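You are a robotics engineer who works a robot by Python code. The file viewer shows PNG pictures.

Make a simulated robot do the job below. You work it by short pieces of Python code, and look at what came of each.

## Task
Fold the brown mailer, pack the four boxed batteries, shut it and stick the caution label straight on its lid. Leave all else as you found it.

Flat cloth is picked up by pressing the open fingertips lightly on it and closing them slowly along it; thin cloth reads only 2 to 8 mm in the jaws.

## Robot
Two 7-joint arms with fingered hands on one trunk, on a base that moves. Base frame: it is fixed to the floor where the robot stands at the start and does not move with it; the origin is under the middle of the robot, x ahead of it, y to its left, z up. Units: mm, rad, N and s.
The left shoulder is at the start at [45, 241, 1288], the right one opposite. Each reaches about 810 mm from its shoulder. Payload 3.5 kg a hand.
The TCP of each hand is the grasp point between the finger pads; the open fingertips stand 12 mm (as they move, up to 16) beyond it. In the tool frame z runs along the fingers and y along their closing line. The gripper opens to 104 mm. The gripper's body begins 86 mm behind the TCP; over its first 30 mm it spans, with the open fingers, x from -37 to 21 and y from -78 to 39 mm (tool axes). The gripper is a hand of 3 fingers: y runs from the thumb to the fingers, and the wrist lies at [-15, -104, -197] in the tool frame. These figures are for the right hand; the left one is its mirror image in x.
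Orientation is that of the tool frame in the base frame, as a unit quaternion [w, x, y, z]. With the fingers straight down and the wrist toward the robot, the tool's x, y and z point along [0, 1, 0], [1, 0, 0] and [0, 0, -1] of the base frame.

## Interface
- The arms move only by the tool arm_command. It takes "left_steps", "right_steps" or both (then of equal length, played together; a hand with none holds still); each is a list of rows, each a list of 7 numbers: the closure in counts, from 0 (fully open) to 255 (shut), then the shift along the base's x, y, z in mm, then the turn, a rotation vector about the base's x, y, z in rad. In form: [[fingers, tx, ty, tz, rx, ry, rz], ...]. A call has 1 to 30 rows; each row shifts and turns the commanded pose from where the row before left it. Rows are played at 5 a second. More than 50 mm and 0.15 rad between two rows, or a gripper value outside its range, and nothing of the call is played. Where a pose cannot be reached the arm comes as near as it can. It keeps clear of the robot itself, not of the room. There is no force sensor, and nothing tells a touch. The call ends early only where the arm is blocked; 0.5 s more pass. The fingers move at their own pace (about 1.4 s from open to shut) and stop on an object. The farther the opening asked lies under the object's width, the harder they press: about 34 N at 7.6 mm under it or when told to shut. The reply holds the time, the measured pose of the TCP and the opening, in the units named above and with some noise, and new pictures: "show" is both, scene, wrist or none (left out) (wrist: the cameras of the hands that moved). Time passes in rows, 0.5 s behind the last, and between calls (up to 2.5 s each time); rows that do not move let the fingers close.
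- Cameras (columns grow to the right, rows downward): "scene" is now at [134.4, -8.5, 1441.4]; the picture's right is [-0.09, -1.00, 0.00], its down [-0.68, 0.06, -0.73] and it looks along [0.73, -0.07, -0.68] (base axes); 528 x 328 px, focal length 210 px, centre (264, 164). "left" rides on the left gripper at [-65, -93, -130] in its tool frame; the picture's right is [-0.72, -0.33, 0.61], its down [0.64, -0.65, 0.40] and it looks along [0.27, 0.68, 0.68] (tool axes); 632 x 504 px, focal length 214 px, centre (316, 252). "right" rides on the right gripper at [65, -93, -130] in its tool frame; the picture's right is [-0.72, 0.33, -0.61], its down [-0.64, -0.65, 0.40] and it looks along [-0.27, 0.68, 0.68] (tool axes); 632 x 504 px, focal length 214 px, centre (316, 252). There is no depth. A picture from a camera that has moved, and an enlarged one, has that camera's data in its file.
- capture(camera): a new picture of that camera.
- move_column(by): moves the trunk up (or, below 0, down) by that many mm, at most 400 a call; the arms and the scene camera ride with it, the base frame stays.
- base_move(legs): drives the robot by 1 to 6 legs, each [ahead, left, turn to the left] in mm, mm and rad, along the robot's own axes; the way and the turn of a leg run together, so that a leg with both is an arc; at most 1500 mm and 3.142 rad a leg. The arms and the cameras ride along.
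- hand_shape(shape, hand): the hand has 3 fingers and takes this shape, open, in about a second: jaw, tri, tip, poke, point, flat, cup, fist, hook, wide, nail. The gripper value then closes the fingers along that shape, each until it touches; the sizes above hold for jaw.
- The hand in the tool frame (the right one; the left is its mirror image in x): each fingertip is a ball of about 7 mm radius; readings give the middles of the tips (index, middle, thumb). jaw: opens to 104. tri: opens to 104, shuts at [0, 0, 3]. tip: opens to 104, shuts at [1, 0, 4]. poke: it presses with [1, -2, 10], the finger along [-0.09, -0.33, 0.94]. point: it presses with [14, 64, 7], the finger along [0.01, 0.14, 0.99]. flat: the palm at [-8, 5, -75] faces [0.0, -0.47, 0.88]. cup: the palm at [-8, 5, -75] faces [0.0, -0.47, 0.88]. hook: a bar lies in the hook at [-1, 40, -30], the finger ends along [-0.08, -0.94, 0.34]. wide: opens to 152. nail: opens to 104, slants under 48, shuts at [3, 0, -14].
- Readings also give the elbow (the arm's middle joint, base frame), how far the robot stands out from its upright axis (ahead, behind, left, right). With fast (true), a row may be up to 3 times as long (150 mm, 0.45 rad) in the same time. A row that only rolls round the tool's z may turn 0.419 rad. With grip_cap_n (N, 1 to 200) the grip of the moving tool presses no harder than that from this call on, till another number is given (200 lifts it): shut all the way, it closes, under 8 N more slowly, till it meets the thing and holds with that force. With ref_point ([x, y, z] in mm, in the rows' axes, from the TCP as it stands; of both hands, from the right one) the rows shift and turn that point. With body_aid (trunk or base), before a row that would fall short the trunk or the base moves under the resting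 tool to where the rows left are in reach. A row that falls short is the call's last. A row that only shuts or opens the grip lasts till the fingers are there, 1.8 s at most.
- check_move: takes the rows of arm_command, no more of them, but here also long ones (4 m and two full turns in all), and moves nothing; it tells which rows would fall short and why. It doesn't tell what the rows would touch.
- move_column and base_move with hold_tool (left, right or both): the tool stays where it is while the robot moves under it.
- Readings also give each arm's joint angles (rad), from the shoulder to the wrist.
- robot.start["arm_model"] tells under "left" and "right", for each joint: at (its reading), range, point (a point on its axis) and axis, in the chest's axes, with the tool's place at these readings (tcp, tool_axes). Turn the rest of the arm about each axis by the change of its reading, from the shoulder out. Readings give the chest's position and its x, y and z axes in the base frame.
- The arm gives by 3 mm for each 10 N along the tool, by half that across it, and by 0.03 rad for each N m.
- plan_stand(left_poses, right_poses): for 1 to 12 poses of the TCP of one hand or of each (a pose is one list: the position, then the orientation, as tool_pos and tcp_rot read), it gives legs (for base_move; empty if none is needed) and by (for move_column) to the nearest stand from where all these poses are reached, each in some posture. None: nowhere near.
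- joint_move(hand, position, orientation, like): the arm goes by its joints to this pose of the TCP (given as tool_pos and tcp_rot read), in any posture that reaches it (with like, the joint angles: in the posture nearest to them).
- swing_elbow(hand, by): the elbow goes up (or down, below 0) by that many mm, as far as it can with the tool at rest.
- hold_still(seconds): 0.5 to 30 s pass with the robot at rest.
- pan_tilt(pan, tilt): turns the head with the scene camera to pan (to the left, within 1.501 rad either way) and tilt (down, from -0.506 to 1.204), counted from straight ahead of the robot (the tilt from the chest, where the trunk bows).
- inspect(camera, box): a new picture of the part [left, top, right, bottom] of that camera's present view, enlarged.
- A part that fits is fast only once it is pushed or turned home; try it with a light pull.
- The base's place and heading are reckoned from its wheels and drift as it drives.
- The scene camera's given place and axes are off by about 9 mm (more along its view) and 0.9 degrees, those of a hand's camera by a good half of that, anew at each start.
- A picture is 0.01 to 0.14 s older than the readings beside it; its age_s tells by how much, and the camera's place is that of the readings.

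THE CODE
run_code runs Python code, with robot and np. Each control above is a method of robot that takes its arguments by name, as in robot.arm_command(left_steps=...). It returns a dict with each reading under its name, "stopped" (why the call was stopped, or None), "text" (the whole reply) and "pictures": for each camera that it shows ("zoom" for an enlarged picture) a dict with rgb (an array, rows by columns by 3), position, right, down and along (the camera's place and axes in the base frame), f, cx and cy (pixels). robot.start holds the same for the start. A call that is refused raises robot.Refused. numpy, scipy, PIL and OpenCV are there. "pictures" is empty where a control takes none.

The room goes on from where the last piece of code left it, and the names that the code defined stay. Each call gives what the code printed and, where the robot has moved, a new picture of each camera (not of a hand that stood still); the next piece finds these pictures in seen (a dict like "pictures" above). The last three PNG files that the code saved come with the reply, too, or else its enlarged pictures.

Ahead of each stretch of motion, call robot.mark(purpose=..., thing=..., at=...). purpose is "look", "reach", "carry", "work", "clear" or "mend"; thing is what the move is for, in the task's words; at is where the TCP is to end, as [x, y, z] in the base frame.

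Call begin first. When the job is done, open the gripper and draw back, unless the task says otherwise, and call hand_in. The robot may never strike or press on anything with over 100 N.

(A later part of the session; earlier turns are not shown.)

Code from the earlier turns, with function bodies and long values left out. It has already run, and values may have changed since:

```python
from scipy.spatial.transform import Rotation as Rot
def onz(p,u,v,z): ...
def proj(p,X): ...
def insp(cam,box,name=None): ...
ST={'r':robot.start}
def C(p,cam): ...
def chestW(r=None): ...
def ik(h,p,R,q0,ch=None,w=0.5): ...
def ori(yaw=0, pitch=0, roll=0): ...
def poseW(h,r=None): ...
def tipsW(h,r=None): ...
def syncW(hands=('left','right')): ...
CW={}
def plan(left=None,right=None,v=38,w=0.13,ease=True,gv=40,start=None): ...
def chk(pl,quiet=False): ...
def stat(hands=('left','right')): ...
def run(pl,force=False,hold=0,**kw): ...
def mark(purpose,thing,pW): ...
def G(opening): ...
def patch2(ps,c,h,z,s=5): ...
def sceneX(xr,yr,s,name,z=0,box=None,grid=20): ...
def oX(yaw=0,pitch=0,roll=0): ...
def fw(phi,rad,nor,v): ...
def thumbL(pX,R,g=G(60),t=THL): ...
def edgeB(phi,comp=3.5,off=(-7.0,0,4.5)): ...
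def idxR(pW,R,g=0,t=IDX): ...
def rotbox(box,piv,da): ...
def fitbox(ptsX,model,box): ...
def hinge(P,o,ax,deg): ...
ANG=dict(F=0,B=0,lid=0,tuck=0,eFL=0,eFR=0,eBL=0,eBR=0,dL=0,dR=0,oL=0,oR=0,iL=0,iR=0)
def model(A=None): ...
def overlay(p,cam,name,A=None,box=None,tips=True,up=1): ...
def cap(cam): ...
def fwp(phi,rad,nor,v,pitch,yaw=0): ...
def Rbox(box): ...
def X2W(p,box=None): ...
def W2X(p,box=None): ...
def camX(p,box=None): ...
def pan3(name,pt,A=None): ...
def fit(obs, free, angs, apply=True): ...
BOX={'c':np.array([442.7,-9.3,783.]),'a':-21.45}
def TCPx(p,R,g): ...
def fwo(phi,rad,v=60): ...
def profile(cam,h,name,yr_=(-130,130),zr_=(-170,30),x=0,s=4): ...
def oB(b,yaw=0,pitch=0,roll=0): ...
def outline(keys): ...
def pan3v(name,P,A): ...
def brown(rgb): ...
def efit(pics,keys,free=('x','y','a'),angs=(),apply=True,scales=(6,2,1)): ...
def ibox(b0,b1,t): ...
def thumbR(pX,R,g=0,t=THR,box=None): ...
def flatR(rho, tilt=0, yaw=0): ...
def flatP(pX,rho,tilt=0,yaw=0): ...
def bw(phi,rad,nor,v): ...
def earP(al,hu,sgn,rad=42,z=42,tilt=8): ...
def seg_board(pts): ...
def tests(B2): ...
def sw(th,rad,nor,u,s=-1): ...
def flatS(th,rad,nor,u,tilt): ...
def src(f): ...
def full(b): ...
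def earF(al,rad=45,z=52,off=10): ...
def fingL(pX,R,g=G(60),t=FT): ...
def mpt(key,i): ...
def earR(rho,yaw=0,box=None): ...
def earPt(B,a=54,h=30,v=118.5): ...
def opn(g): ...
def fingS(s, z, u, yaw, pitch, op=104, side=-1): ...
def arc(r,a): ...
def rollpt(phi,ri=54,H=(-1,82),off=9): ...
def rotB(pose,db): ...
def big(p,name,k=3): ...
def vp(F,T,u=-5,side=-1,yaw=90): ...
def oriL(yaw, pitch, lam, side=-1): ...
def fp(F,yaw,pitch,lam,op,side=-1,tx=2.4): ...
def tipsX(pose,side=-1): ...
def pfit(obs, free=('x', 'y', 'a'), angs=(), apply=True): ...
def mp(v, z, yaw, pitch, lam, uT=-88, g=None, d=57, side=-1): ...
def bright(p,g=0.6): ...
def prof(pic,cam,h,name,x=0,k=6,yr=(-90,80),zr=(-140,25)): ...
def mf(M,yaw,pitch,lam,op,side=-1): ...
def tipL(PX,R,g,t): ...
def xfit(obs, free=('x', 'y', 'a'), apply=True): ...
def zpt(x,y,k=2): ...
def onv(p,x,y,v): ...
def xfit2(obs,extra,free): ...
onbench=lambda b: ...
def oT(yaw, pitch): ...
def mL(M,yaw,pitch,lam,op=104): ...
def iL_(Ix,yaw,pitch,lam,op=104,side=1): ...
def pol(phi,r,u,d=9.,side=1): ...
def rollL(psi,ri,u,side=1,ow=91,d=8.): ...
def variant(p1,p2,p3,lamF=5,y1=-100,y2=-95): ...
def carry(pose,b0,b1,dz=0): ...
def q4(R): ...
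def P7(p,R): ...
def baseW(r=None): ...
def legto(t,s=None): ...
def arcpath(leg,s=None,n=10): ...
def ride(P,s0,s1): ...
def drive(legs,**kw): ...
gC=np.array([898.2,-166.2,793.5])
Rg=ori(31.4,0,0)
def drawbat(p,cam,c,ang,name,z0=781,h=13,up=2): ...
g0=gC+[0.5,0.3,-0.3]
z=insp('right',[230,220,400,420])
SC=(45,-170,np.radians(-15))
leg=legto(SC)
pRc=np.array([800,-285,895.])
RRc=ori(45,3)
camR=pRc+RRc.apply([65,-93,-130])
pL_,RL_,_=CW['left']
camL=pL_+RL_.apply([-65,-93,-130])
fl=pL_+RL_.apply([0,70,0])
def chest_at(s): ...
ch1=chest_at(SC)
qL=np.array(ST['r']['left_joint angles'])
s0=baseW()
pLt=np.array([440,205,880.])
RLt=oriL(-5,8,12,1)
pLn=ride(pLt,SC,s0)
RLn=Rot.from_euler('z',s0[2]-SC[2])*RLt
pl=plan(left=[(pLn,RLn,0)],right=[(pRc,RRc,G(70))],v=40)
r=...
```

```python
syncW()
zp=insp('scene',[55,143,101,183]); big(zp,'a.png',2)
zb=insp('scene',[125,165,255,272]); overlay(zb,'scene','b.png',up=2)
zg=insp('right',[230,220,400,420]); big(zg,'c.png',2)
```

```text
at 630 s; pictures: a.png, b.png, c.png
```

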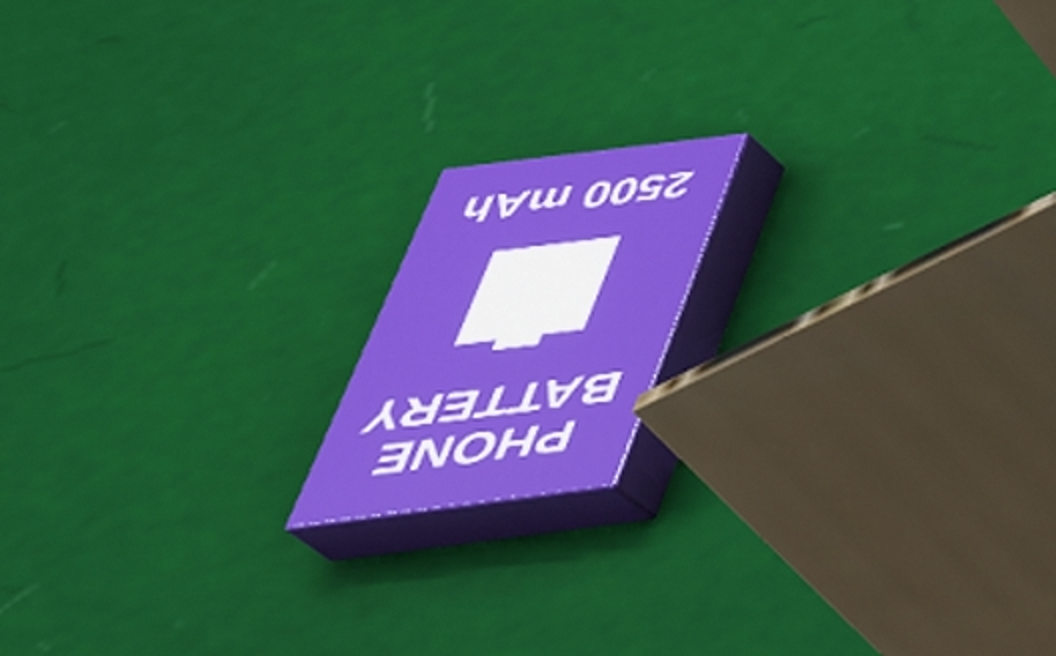

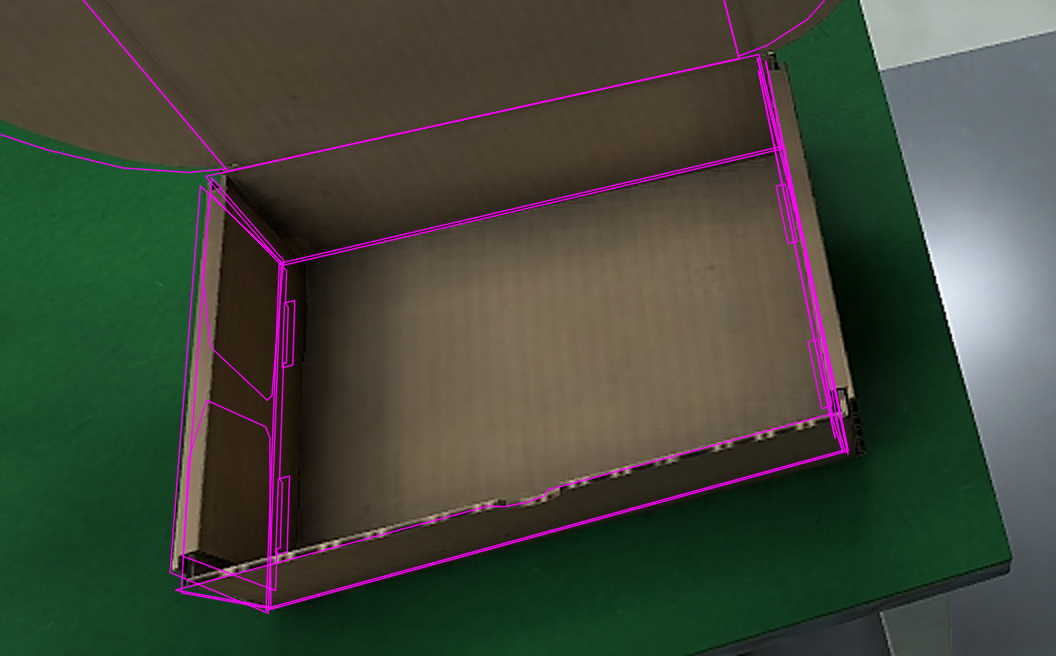

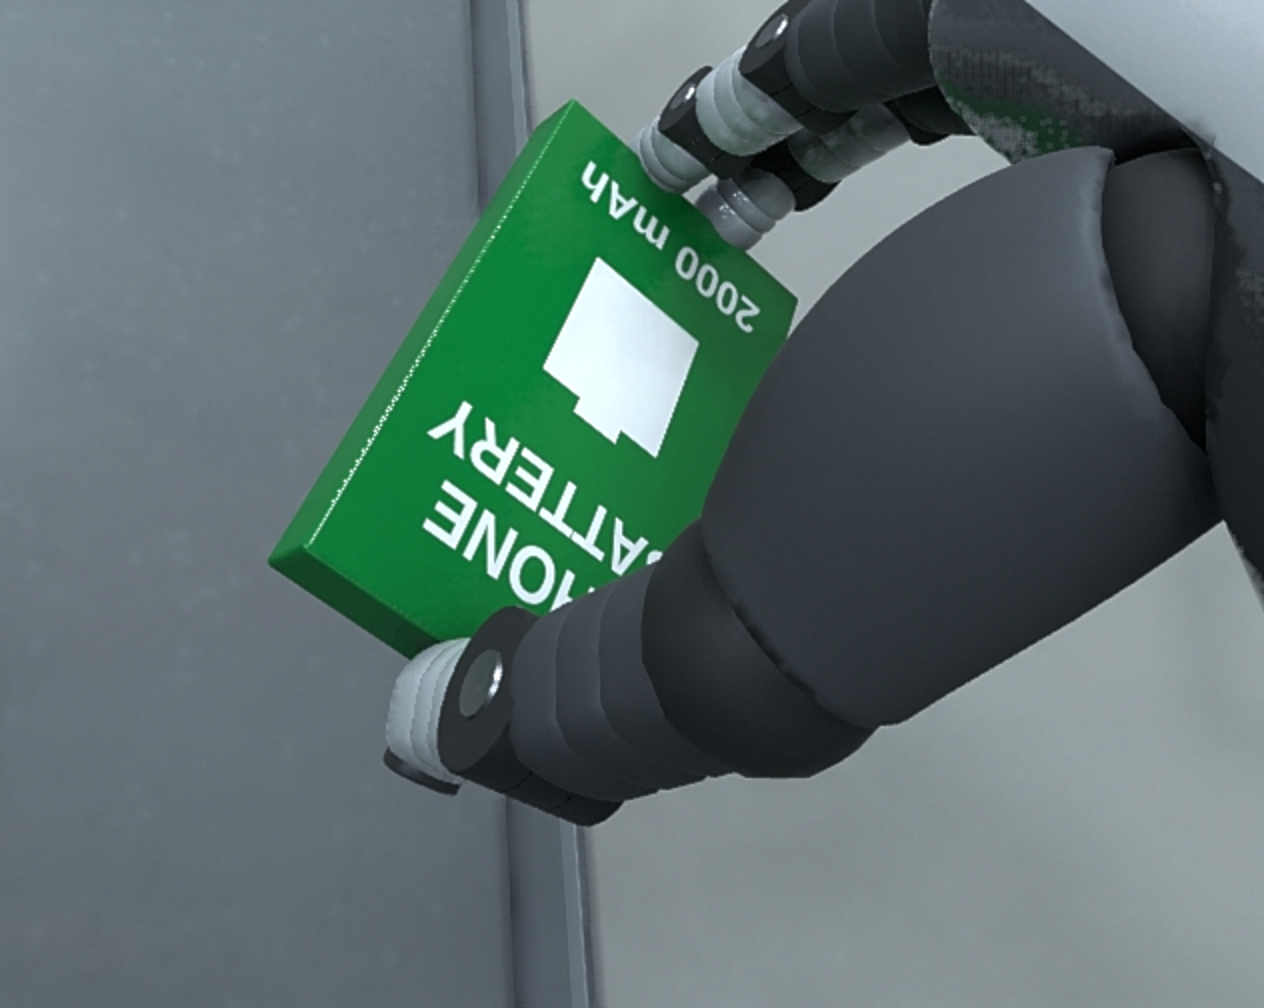

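```python
import inspect as _i
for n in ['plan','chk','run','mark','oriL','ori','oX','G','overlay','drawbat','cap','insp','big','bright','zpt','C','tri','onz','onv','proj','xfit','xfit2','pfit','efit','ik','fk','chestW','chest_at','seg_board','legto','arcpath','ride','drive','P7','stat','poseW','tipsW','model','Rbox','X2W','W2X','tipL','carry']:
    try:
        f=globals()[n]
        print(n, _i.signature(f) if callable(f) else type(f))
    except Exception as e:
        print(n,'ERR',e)
print(BOX, ANG)
stat()
p=cap('scene')
big(p,'s.png',2)
```

```text
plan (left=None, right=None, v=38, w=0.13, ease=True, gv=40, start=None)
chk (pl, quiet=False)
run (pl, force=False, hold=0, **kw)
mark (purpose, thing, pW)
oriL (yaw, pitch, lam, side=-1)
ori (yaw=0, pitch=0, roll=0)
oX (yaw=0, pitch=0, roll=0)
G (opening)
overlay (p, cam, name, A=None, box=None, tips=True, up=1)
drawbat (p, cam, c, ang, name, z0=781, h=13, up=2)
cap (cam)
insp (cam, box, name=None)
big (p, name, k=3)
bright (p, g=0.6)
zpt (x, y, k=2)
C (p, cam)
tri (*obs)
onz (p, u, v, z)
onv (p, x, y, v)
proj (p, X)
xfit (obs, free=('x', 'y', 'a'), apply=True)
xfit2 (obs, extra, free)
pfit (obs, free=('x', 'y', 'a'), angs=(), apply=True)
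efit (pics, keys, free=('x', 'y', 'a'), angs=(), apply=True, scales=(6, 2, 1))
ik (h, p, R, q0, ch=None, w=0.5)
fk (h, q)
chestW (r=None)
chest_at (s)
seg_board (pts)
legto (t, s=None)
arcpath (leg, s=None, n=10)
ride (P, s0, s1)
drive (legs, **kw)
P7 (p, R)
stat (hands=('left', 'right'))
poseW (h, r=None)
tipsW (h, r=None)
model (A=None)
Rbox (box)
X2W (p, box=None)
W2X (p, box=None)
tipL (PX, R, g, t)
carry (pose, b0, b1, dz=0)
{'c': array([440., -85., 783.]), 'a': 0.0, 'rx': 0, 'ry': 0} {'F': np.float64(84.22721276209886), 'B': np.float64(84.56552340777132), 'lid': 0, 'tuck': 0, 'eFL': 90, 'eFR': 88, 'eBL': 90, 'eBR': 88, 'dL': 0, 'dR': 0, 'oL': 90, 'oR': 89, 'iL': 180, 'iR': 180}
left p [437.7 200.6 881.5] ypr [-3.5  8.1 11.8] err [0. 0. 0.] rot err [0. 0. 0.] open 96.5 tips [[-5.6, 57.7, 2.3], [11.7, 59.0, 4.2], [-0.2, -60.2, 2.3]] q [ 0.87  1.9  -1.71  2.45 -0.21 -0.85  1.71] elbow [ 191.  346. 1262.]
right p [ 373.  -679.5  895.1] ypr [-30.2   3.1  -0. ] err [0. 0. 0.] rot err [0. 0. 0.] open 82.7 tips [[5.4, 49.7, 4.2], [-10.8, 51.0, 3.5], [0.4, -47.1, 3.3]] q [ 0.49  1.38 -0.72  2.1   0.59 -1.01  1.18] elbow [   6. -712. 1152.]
at 632 s; pictures: s.png
```

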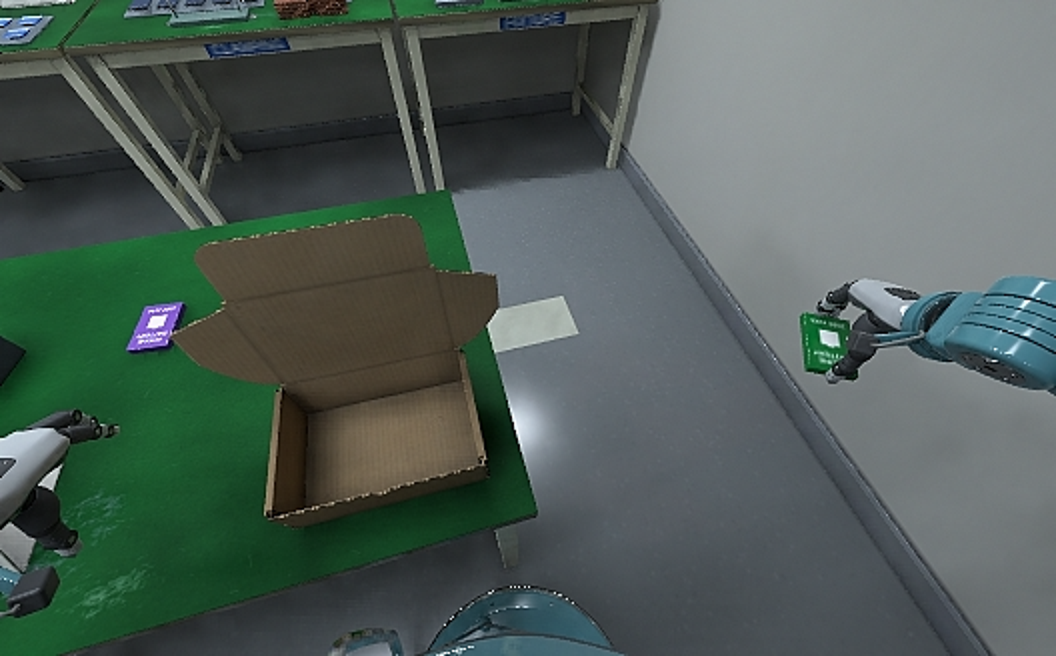

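```python
zb=insp('scene',[110,150,270,280])
overlay(bright(zb,0.7),'scene','o1.png',up=2)
zp=insp('scene',[50,140,110,190])
big(zp,'zp.png',2)
print(zb['rgb'].shape, zp['rgb'].shape)
print({k:(np.round(v,1).tolist()) for k,v in model().items()})
```

```text
(328, 528, 3) (328, 528, 3)
{'base': [[-77.5, -120.0, 0.0], [-77.5, 120.0, 0.0], [77.5, 120.0, 0.0], [77.5, -120.0, 0.0]], 'F': [[-76.5, -118.5, -0.9], [-84.2, -118.5, 75.2], [-84.2, -10.5, 75.2], [-83.4, -7.5, 67.3], [-83.1, 0.0, 64.3], [-83.4, 7.5, 67.3], [-84.2, 10.5, 75.2], [-84.2, 118.5, 75.2], [-76.5, 118.5, -0.9]], 'B': [[76.5, -118.5, -0.9], [83.8, -118.5, 76.2], [83.8, 118.5, 76.2], [76.5, 118.5, -0.9]], 'lid': [[83.8, -109.5, 76.2], [98.0, -109.5, 224.6], [98.0, 109.5, 224.6], [83.8, 109.5, 76.2]], 'tuck': [[98.0, -105.0, 224.6], [102.9, -105.0, 276.3], [104.2, -99.0, 290.3], [104.8, -85.0, 296.3], [104.8, 85.0, 296.3], [104.2, 99.0, 290.3], [102.9, 105.0, 276.3], [98.0, 105.0, 224.6]], 'eFL': [[-77.8, 117.5, 1.5], [-9.6, 117.5, 8.4], [-6.0, 117.5, 12.8], [-11.3, 117.5, 64.5], [-37.4, 117.5, 74.9], [-85.0, 117.5, 73.1]], 'eBL': [[77.7, 117.5, 1.5], [9.5, 117.5, 8.0], [5.9, 117.5, 12.3], [10.9, 117.5, 64.1], [37.0, 117.5, 74.7], [84.6, 117.5, 73.2]], 'dL': [[84.0, 109.5, 78.2], [84.3, 123.0, 81.2], [85.5, 143.0, 93.2], [87.4, 161.0, 114.1], [90.0, 178.0, 141.0], [95.1, 178.0, 194.7], [97.3, 109.5, 217.6]], 'oL': [[-78.5, 119.5, -1.0], [-78.5, 119.5, 78.0], [78.5, 119.5, 78.0], [78.5, 119.5, -1.0]], 'iL': [[-74.0, 115.5, 78.0], [-71.5, 115.5, 2.5], [-55.0, 115.5, 2.5], [-54.0, 115.5, -0.5], [-27.0, 115.5, -0.5], [-26.0, 115.5, 2.5], [26.0, 115.5, 2.5], [27.0, 115.5, -0.5], [54.0, 115.5, -0.5], [55.0, 115.5, 2.5], [71.5, 115.5, 2.5], [74.0, 115.5, 78.0]], 'sLB': [[25.0, 112.5, 0.0], [56.5, 112.5, 0.0], [56.5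, 117.0, 0.0], [25.0, 117.0, 0.0]], 'sLF': [[-25.0, 112.5, 0.0], [-56.5, 112.5, 0.0], [-56.5, 117.0, 0.0], [-25.0, 117.0, 0.0]], 'eFR': [[-77.7, -117.5, 1.5], [-9.6, -119.9, 8.4], [-6.0, -120.0, 12.8], [-11.3, -120.0, 64.5], [-37.4, -119.2, 74.9], [-85.0, -117.5, 73.1]], 'eBR': [[77.7, -117.5, 1.5], [9.6, -119.9, 8.0], [6.0, -120.0, 12.3], [10.9, -120.0, 64.1], [37.0, -119.2, 74.7], [84.5, -117.5, 73.2]], 'dR': [[84.0, -109.5, 78.2], [84.3, -123.0, 81.2], [85.5, -143.0, 93.2], [87.4, -161.0, 114.1], [90.0, -178.0, 141.0], [95.1, -178.0, 194.7], [97.3, -109.5, 217.6]], 'oR': [[-78.5, -119.5, -1.0], [-78.5, -120.9, 78.0], [78.5, -120.9, 78.0], [78.5, -119.5, -1.0]], 'iR': [[-74.0, -116.9, 78.1], [-71.5, -115.6, 2.6], [-55.0, -115.6, 2.6], [-54.0, -115.5, -0.4], [-27.0, -115.5, -0.4], [-26.0, -115.6, 2.6], [26.0, -115.6, 2.6], [27.0, -115.5, -0.4], [54.0, -115.5, -0.4], [55.0, -115.6, 2.6], [71.5, -115.6, 2.6], [74.0, -116.9, 78.1]], 'sRB': [[25.0, -112.5, 0.0], [56.5, -112.5, 0.0], [56.5, -117.0, 0.0], [25.0, -117.0, 0.0]], 'sRF': [[-25.0, -112.5, 0.0], [-56.5, -112.5, 0.0], [-56.5, -117.0, 0.0], [-25.0, -117.0, 0.0]]}
at 635 s; pictures: o1.png, zp.png
```

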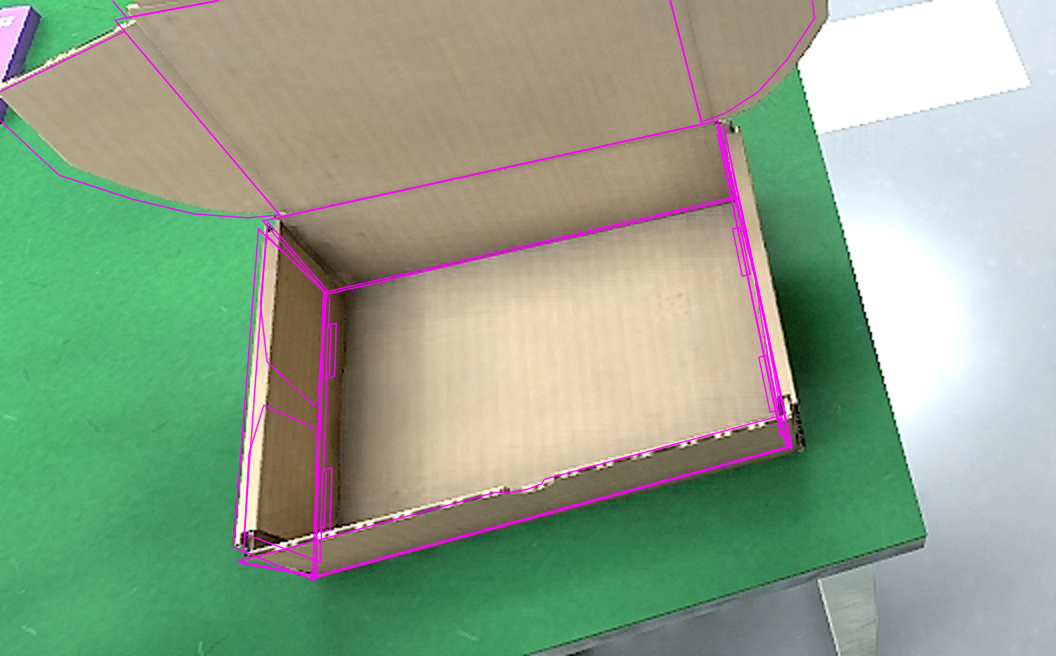

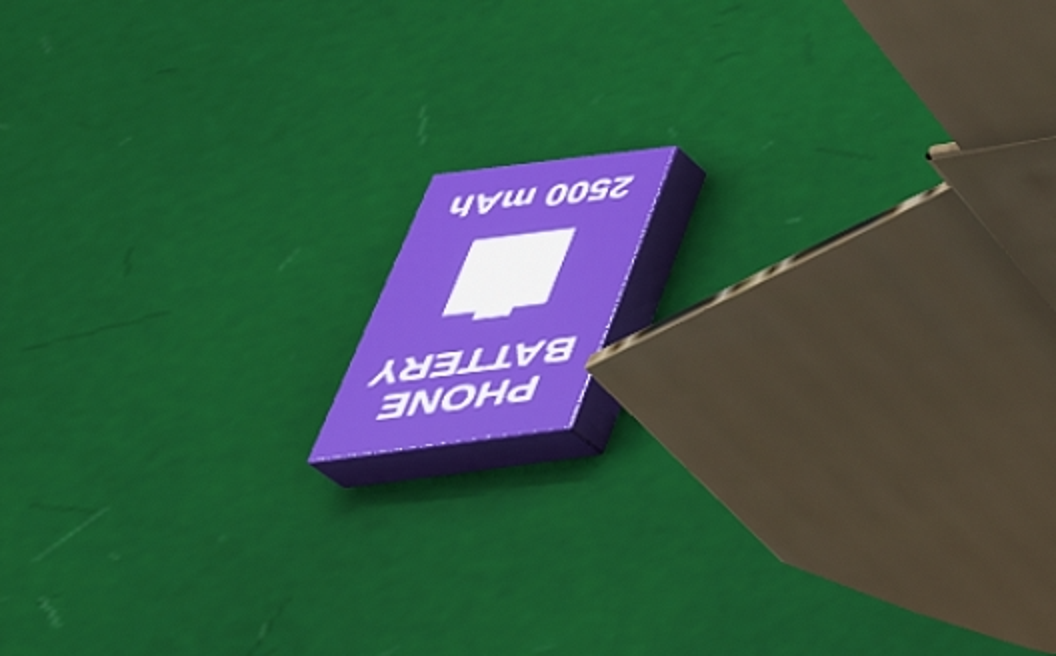

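```python
cb=C(zb,'scene'); cp=C(zp,'scene')
pts=[(433,175),(677,147),(571,428),(308,462)]
for h in (13,18,20):
    P=np.array([onz(cp,*zpt(x,y),781+h) for x,y in pts])
    d=(P[0]+P[1])/2-(P[2]+P[3])/2
    print(h,P.mean(0).round(1),np.linalg.norm(P[0]-P[1]).round(1),np.linalg.norm(P[3]-P[2]).round(1),np.linalg.norm(P[0]-P[3]).round(1),np.linalg.norm(P[1]-P[2]).round(1),np.degrees(np.arctan2(d[1],d[0])).round(1))
    print('  bottom',[onz(cp,*zpt(x,y),781).round(1) for x,y in [(706,173),(602,452),(347,489)]], P[1:].round(1).tolist())
# box
for name,(x,y),z in [('Lback outer',(266,223),783+78),('Lfront outer',(243,530),783+78),('Rback outer',(742,131),783+78),('Rfront outer',(797,397),783+78),('notch L',(508,488),783+75),('notch R',(549,477),783+75),('floor BL',(348,290),783),('floorBR',(731,203),783)]:
    print(name,onz(cb,*zpt(x,y),z).round(1))
```

```text
13 [734.3 257.4 794. ] 57.9 57.7 87.4 87.0 -5.4
  bottom [array([776.9, 225.7, 781. ]), array([690.1, 234.5, 781. ]), array([694.3, 290.9, 781. ])] [[774.8, 224.5, 794.0], [688.2, 232.8, 794.0], [693.6, 290.2, 794.0]]
18 [729.5 253.2 799. ] 57.4 57.2 86.6 86.2 -5.4
  bottom [array([776.9, 225.7, 781. ]), array([690.1, 234.5, 781. ]), array([694.3, 290.9, 781. ])] [[769.6, 220.6, 799.0], [683.8, 228.8, 799.0], [689.2, 285.7, 799.0]]
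20 [727.6 251.5 801. ] 57.2 57.0 86.3 85.9 -5.4
  bottom [array([776.9, 225.7, 781. ]), array([690.1, 234.5, 781. ]), array([694.3, 290.9, 781. ])] [[767.5, 219.0, 801.0], [682.0, 227.3, 801.0], [687.4, 284.0, 801.0]]
Lback outer [520.7  30.8 861. ]
Lfront outer [367.5  30.9 861. ]
Rback outer [ 512.3 -215.1  861. ]
Rfront outer [ 361.2 -213.1  861. ]
notch L [356.  -79.8 858. ]
notch R [356.  -97.8 858. ]
floor BL [515.2  21.3 783. ]
floorBR [ 513.5 -199.9  783. ]
at 635 s; pictures: none, as the robot has not moved
```

```python
BOX['c']=np.array([438.5,-90,783.]); BOX['a']=-0.5 if False else BOX['a']
import os
print(sorted(os.listdir('.')))
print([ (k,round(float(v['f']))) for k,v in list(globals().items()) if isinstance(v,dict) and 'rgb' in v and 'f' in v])
print(Rbox({'c':BOX['c'],'a':1.0,'rx':0,'ry':0}))
```

```text
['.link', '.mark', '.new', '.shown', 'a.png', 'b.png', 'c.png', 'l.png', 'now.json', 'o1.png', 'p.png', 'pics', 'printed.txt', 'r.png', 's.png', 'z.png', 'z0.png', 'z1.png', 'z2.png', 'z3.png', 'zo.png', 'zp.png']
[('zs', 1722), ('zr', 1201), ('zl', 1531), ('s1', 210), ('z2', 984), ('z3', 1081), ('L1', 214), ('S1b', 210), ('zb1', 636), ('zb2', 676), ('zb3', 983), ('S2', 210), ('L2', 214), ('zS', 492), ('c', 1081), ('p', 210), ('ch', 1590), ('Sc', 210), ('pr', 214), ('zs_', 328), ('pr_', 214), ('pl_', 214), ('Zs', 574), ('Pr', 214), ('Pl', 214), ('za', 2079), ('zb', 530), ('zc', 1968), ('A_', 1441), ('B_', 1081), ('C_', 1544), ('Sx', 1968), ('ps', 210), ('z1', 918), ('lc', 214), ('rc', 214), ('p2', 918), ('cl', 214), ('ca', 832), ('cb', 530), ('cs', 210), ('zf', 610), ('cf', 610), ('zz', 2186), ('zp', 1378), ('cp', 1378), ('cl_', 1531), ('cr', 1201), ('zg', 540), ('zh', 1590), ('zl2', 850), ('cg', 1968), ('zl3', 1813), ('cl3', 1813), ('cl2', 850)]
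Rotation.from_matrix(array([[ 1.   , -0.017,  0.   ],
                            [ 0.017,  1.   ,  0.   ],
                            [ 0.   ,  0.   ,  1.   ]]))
at 635 s; pictures: none, as the robot has not moved
```

```python
BOX['a']=-0.5
from PIL import Image, ImageDraw
names=['zb1','zb2','zb3','z2','z3','A_','B_','C_','za','zc','zh','zz']
W=Image.new('RGB',(528*3,328*4))
for i,n in enumerate(names):
    im=Image.fromarray(np.asarray(globals()[n]['rgb']).astype(np.uint8)); im.thumbnail((528,328)); ImageDraw.Draw(im).text((3,3),n,fill=(255,0,0))
    W.paste(im,((i%3)*528,(i//3)*328))
W.save('a.png')
print(len(os.listdir('pics')), sorted(os.listdir('pics'))[:20])
```

```text
1600 ['000_left.json', '000_left.png', '000_right.json', '000_right.png', '000_scene.json', '000_scene.png', '001_left.json', '001_left.png', '001_right.json', '001_right.png', '001_scene.json', '001_scene.png', '002_zoom.json', '002_zoom.png', '003_zoom.json', '003_zoom.png', '004_zoom.json', '004_zoom.png', '005_zoom.json', '005_zoom.png']
at 635 s; pictures: a.png
```

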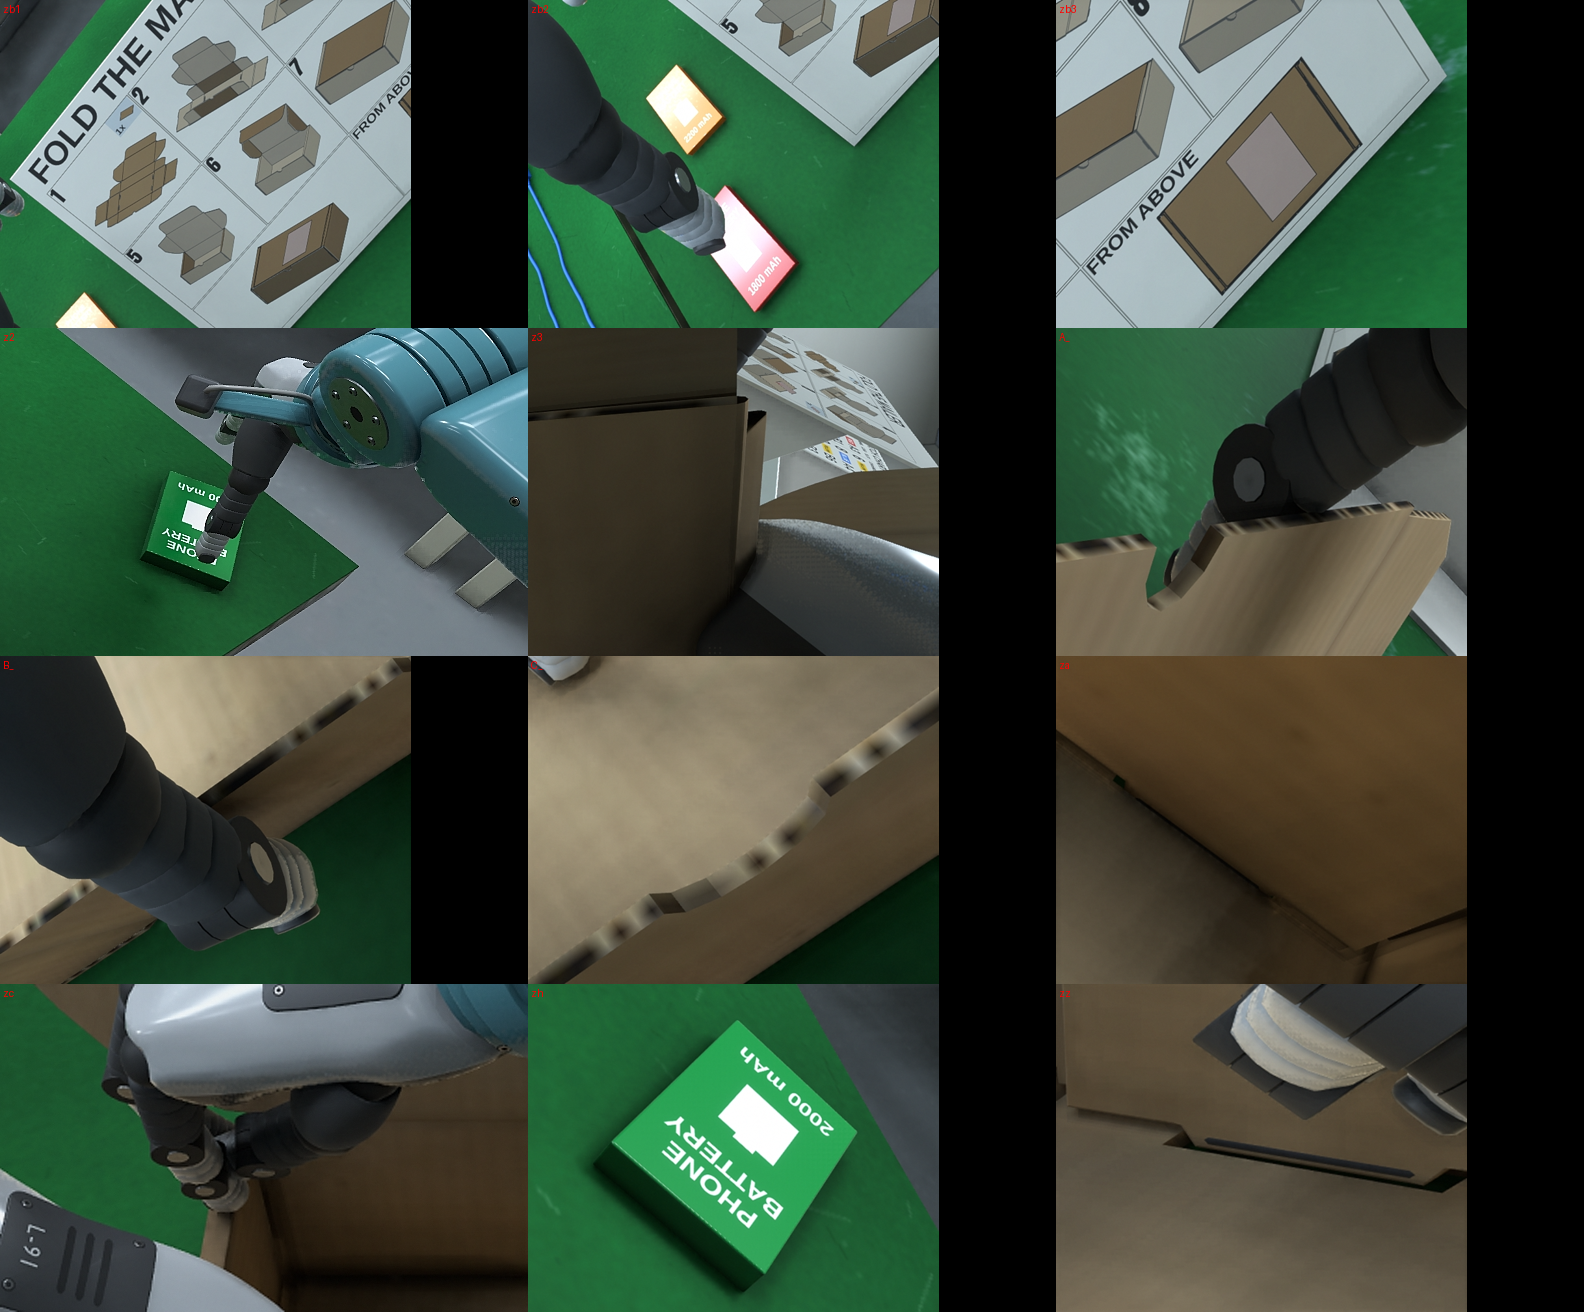

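```python
pr=cap('right'); big(bright(pr,0.8),'r.png',2)
pl_=cap('left'); big(bright(pl_,0.8),'l.png',2)
for a in [(0,0,0),(90,0,0),(0,10,0),(0,0,10)]:
    print(a, ori(*a).as_matrix().round(2).T.tolist())
print(oriL(0,0,15,1).as_matrix().round(2).T.tolist(), oriL(-90,0,15,1).as_matrix().round(2).T.tolist())
```

```text
(0, 0, 0) [[0.0, 1.0, 0.0], [1.0, 0.0, 0.0], [0.0, 0.0, -1.0]]
(90, 0, 0) [[-1.0, 0.0, 0.0], [0.0, 1.0, 0.0], [0.0, 0.0, -1.0]]
(0, 10, 0) [[0.0, 1.0, 0.0], [0.98, 0.0, 0.17], [0.17, 0.0, -0.98]]
(0, 0, 10) [[0.0, 0.98, 0.17], [1.0, 0.0, 0.0], [0.0, 0.17, -0.98]]
[[0.01, 0.97, 0.26], [1.0, -0.01, 0.0], [0.0, 0.26, -0.97]] [[0.97, -0.01, 0.26], [-0.01, -1.0, -0.0], [0.26, -0.0, -0.97]]
at 639 s; pictures: r.png, l.png
```

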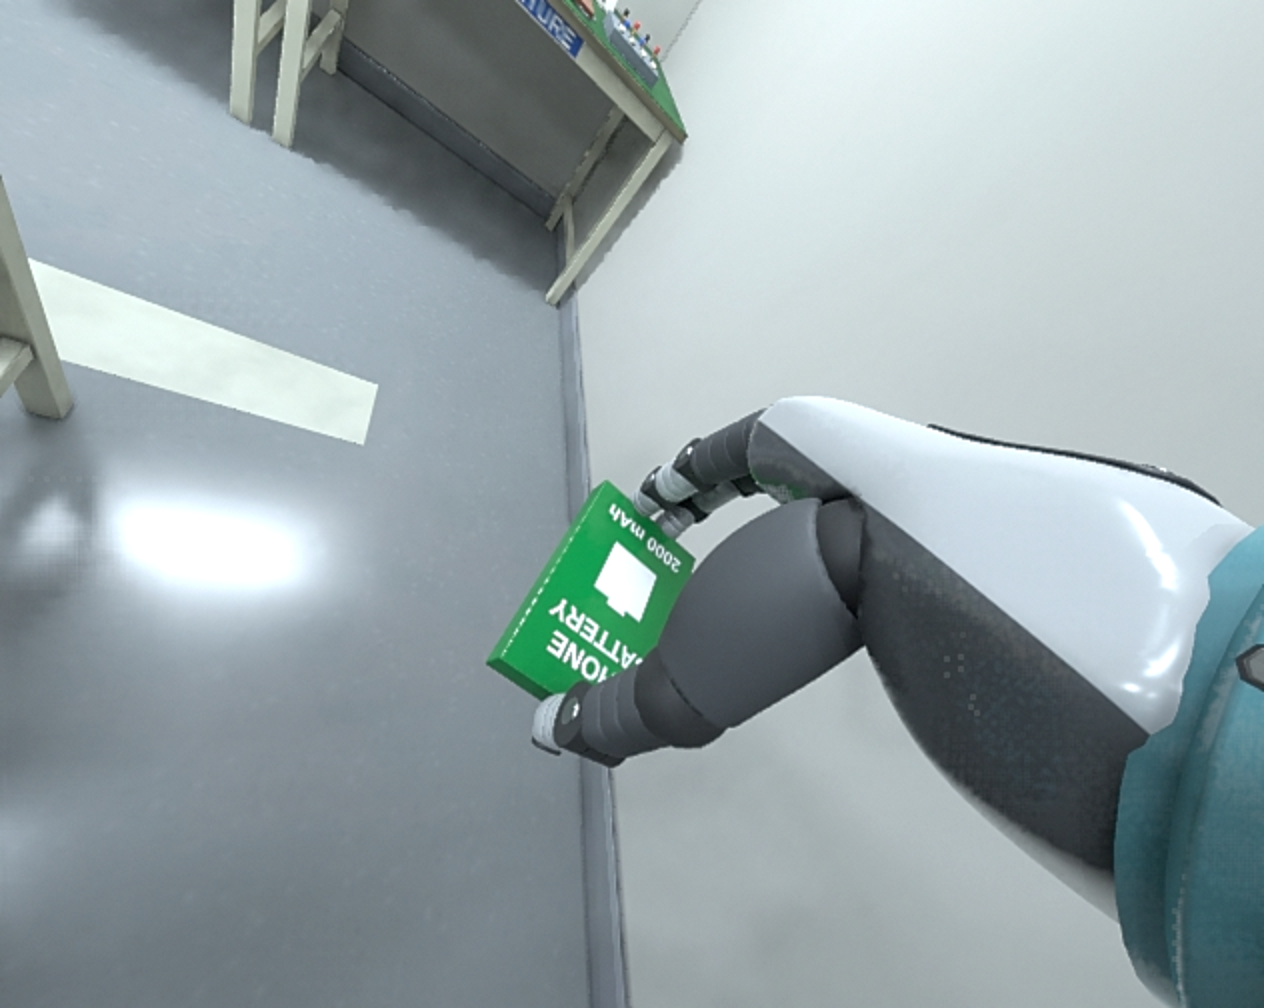

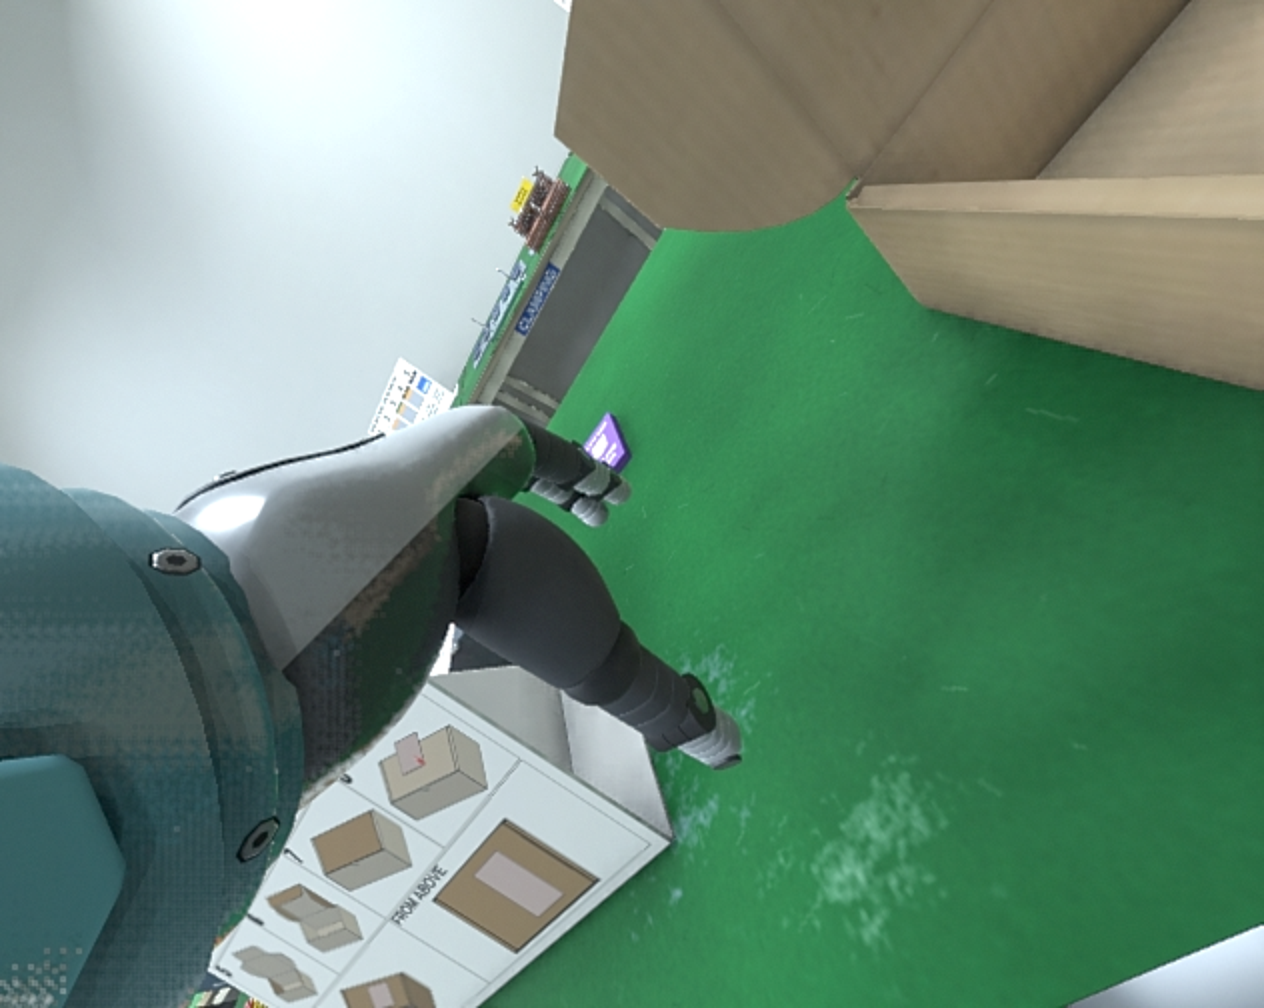

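```python
from scipy.optimize import least_squares
from scipy.spatial.transform import Rotation as Rot
zr_=insp('right',[230,225,370,365]); big(zr_,'r.png',2)
print(zr_['rgb'].shape)
crr=C(zr_,'right')
pR,RR=poseW('right'); print(pR,type(RR))
```

```text
(504, 632, 3)
[ 372.974 -679.526  895.1  ] <class 'scipy.spatial.transform._rotation.Rotation'>
at 641 s; pictures: r.png
```

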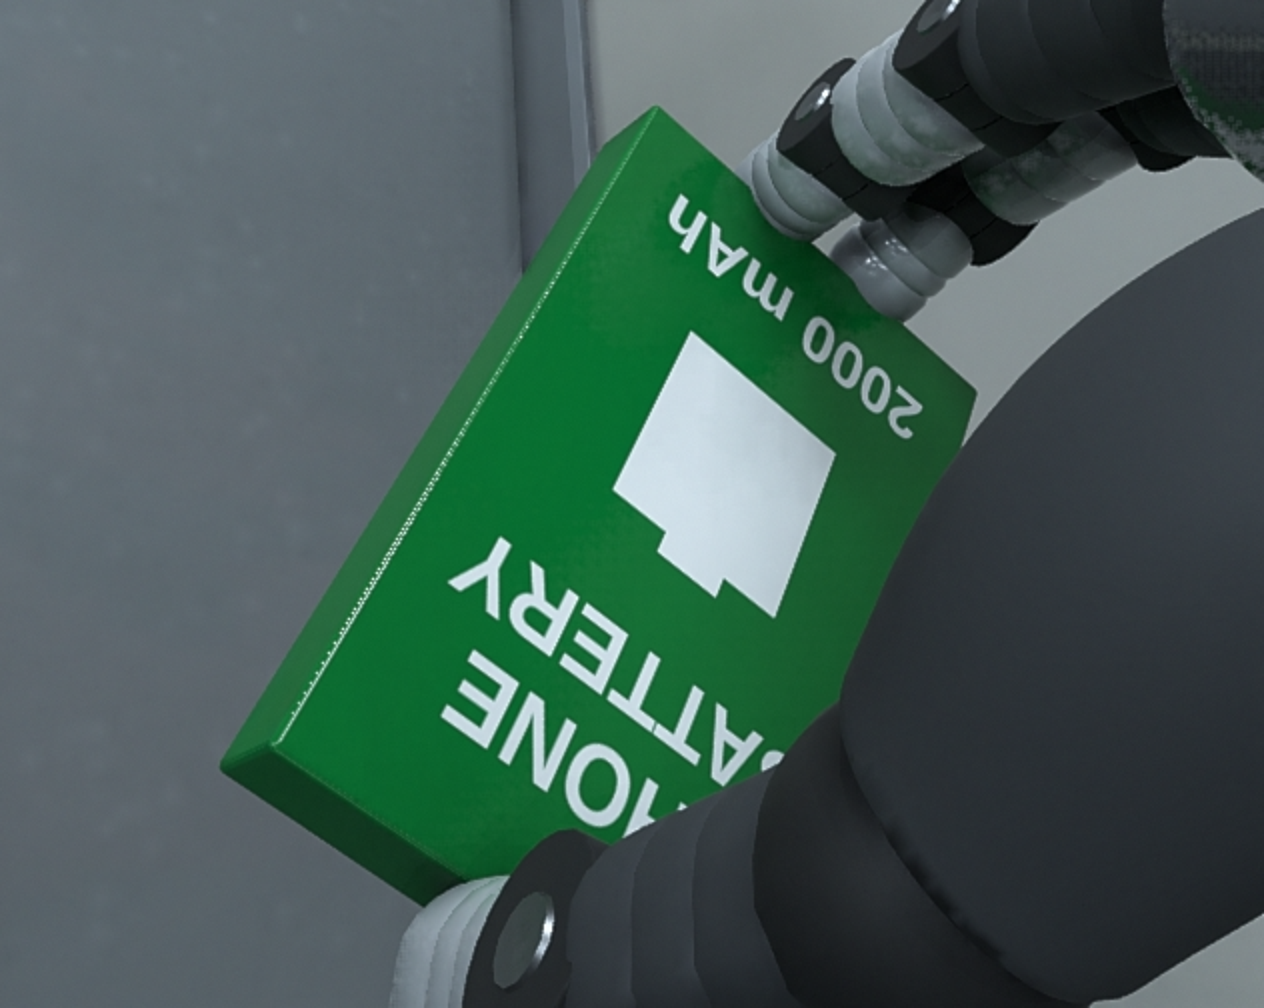

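```python
def batfit(cpic,hand,obs,x0=None,h=None):
    # obs: list of ((sx,sy,top?),(px,py) at 2x); battery frame ~ tool frame (x width, y length, z down)
    p,R=poseW(hand)
    def res(x):
        Rb=Rot.from_rotvec(x[3:6]); r=[]
        hh=x[6] if h is None else h
        for (sx,sy,top),(a,b) in obs:
            q=x[:3]+Rb.apply([sx*28.7,sy*43.4,0 if top else hh])
            u=proj(cpic,p+R.apply(q)); t=zpt(a,b)
            r+= [u[0]-t[0],u[1]-t[1]]
        r.append((x[6]-13)*0.01)
        return r
    s=least_squares(res,x0 if x0 is not None else [0,0,0,0,0,0,13.])
    return s.x,np.abs(s.fun).max()
obs=[((1,1,1),(657,106)),((-1,1,1),(977,392)),((1,-1,1),(275,743)),((1,-1,0),(220,768)),((1,1,0),(598,152))]
x,e=batfit(crr,'right',obs); print(x[:3].round(1),np.degrees(x[3:6]).round(1),x[6].round(1),e)
```

```text
[-1.5  5.6  1.4] [-0.  -0.7 -0.1] 12.7 0.7479799346571667
at 641 s; pictures: none, as the robot has not moved
```

```python
PP=np.array([733.,259.]); aP=-5.2
RL=oriL(aP+0.5,0,15,+1)
print(RL.as_matrix().round(3).T)
gR=G(70); gL=0
print(gR, ST['r'].keys())
Rg=ori(89.5,0,0)
pg=X2W([-20,-3,0])
right=[(np.array([395,-400,905.]),ori(30,0,0),gR),(np.array([pg[0],pg[1],895.]),Rg,gR)]
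left=[(np.array([600,245,880.]),RL,0),(np.array([PP[0]-3,PP[1]-2,838.]),RL,0)]
pl=plan(left=left,right=right)
print(type(pl), {k:len(v) for k,v in pl.items()} if isinstance(pl,dict) else None)
print(chk(pl))
```

```text
[[ 0.088  0.962  0.259]
 [ 0.996 -0.091  0.   ]
 [ 0.023  0.258 -0.966]]
83.3653846153846 dict_keys(['stopped', 'text', 'time_s', 'left_tool_pos', 'left_tcp_rot', 'left_opening', 'left_shape', 'left_fingertips', 'left_joint angles', 'left_elbow', 'right_tool_pos', 'right_tcp_rot', 'right_opening', 'right_shape', 'right_fingertips', 'right_joint angles', 'right_elbow', 'trunk travel left (down, up)', 'robot x, y, heading', 'stands out', 'chest position', 'chest axes', 'head pan, tilt', 'cut short', 'pictures'])
<class 'dict'> {'left': 18, 'right': 18}
check: every row is in reach
left fingertips at the last pose, as now bent (base frame): [[879.0, -157.0, 834.0], [878.0, -140.0, 837.0], [761.0, -167.0, 836.0]]
right fingertips at the last pose, as now bent (base frame): [[578.0, -522.0, 892.0], [595.0, -517.0, 892.0], [605.0, -615.0, 893.0]]
True
at 643 s; pictures: scene
```

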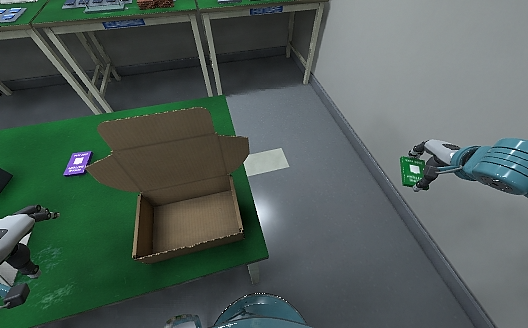

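```python
mark('carry','green boxed battery into the mailer (left hand reaches for the purple one)',[pg[0],pg[1],797])
run(pl,grip_cap_n=15)
stat()
```

```text
left p [729.8 257.  838.5] ypr [-5.4  0.2 14.8] err [-0.2  0.   0.5] rot err [-0.2 -0.1 -0.2] open 96.5 tips [[-5.6, 57.7, 2.3], [11.7, 59.0, 4.2], [-0.2, -60.2, 2.3]] q [ 1.02  1.1  -1.16  1.08  0.95 -0.67  0.31] elbow [ 359.  261. 1123.]
right p [417.5 -93.3 896.2] ypr [89.3 -0.1 -0.1] err [-1.  -0.4  1.2] rot err [-0.1 -0.1 -0.2] open 82.9 tips [[5.4, 49.7, 4.2], [-10.8, 51.0, 3.5], [0.4, -47.1, 3.3]] q [ 1.14 -0.06 -1.35  1.48  1.25 -1.15 -0.44] elbow [ 298. -442. 1062.]
left p [729.8 257.  838.5] ypr [-5.4  0.2 14.8] err [-0.2  0.   0.5] rot err [-0.2 -0.1 -0.2] open 96.5 tips [[-5.6, 57.7, 2.3], [11.7, 59.0, 4.2], [-0.2, -60.2, 2.3]] q [ 1.02  1.1  -1.16  1.08  0.95 -0.67  0.31] elbow [ 359.  261. 1123.]
right p [417.5 -93.3 896.2] ypr [89.3 -0.1 -0.1] err [-1.  -0.4  1.2] rot err [-0.1 -0.1 -0.2] open 82.9 tips [[5.4, 49.7, 4.2], [-10.8, 51.0, 3.5], [0.4, -47.1, 3.3]] q [ 1.14 -0.06 -1.35  1.48  1.25 -1.15 -0.44] elbow [ 298. -442. 1062.]
at 649 s; pictures: scene, right, left
```

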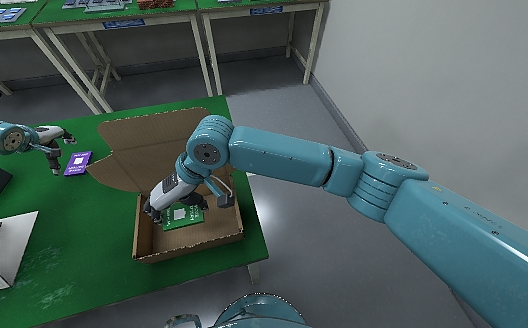

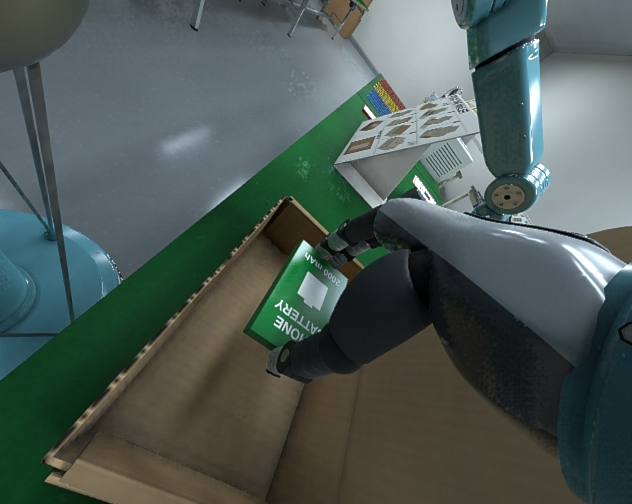

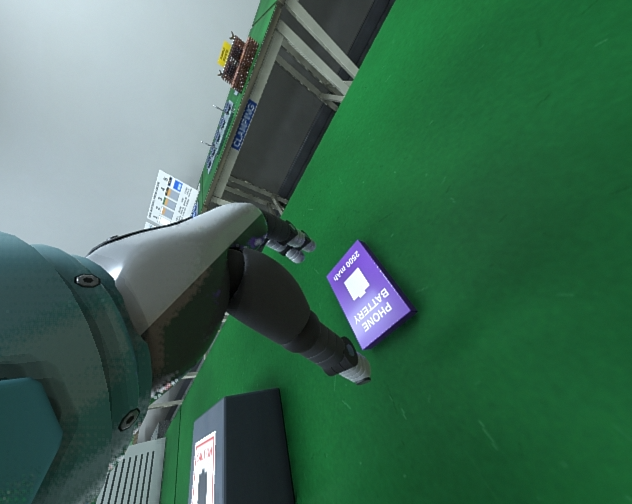

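```python
zl_=insp('left',[315,230,430,360]); big(zl_,'l.png',2)
pr=cap('right'); overlay(bright(pr,0.7),'right','r.png',up=2)
```

```text
at 653 s; pictures: l.png, r.png
```

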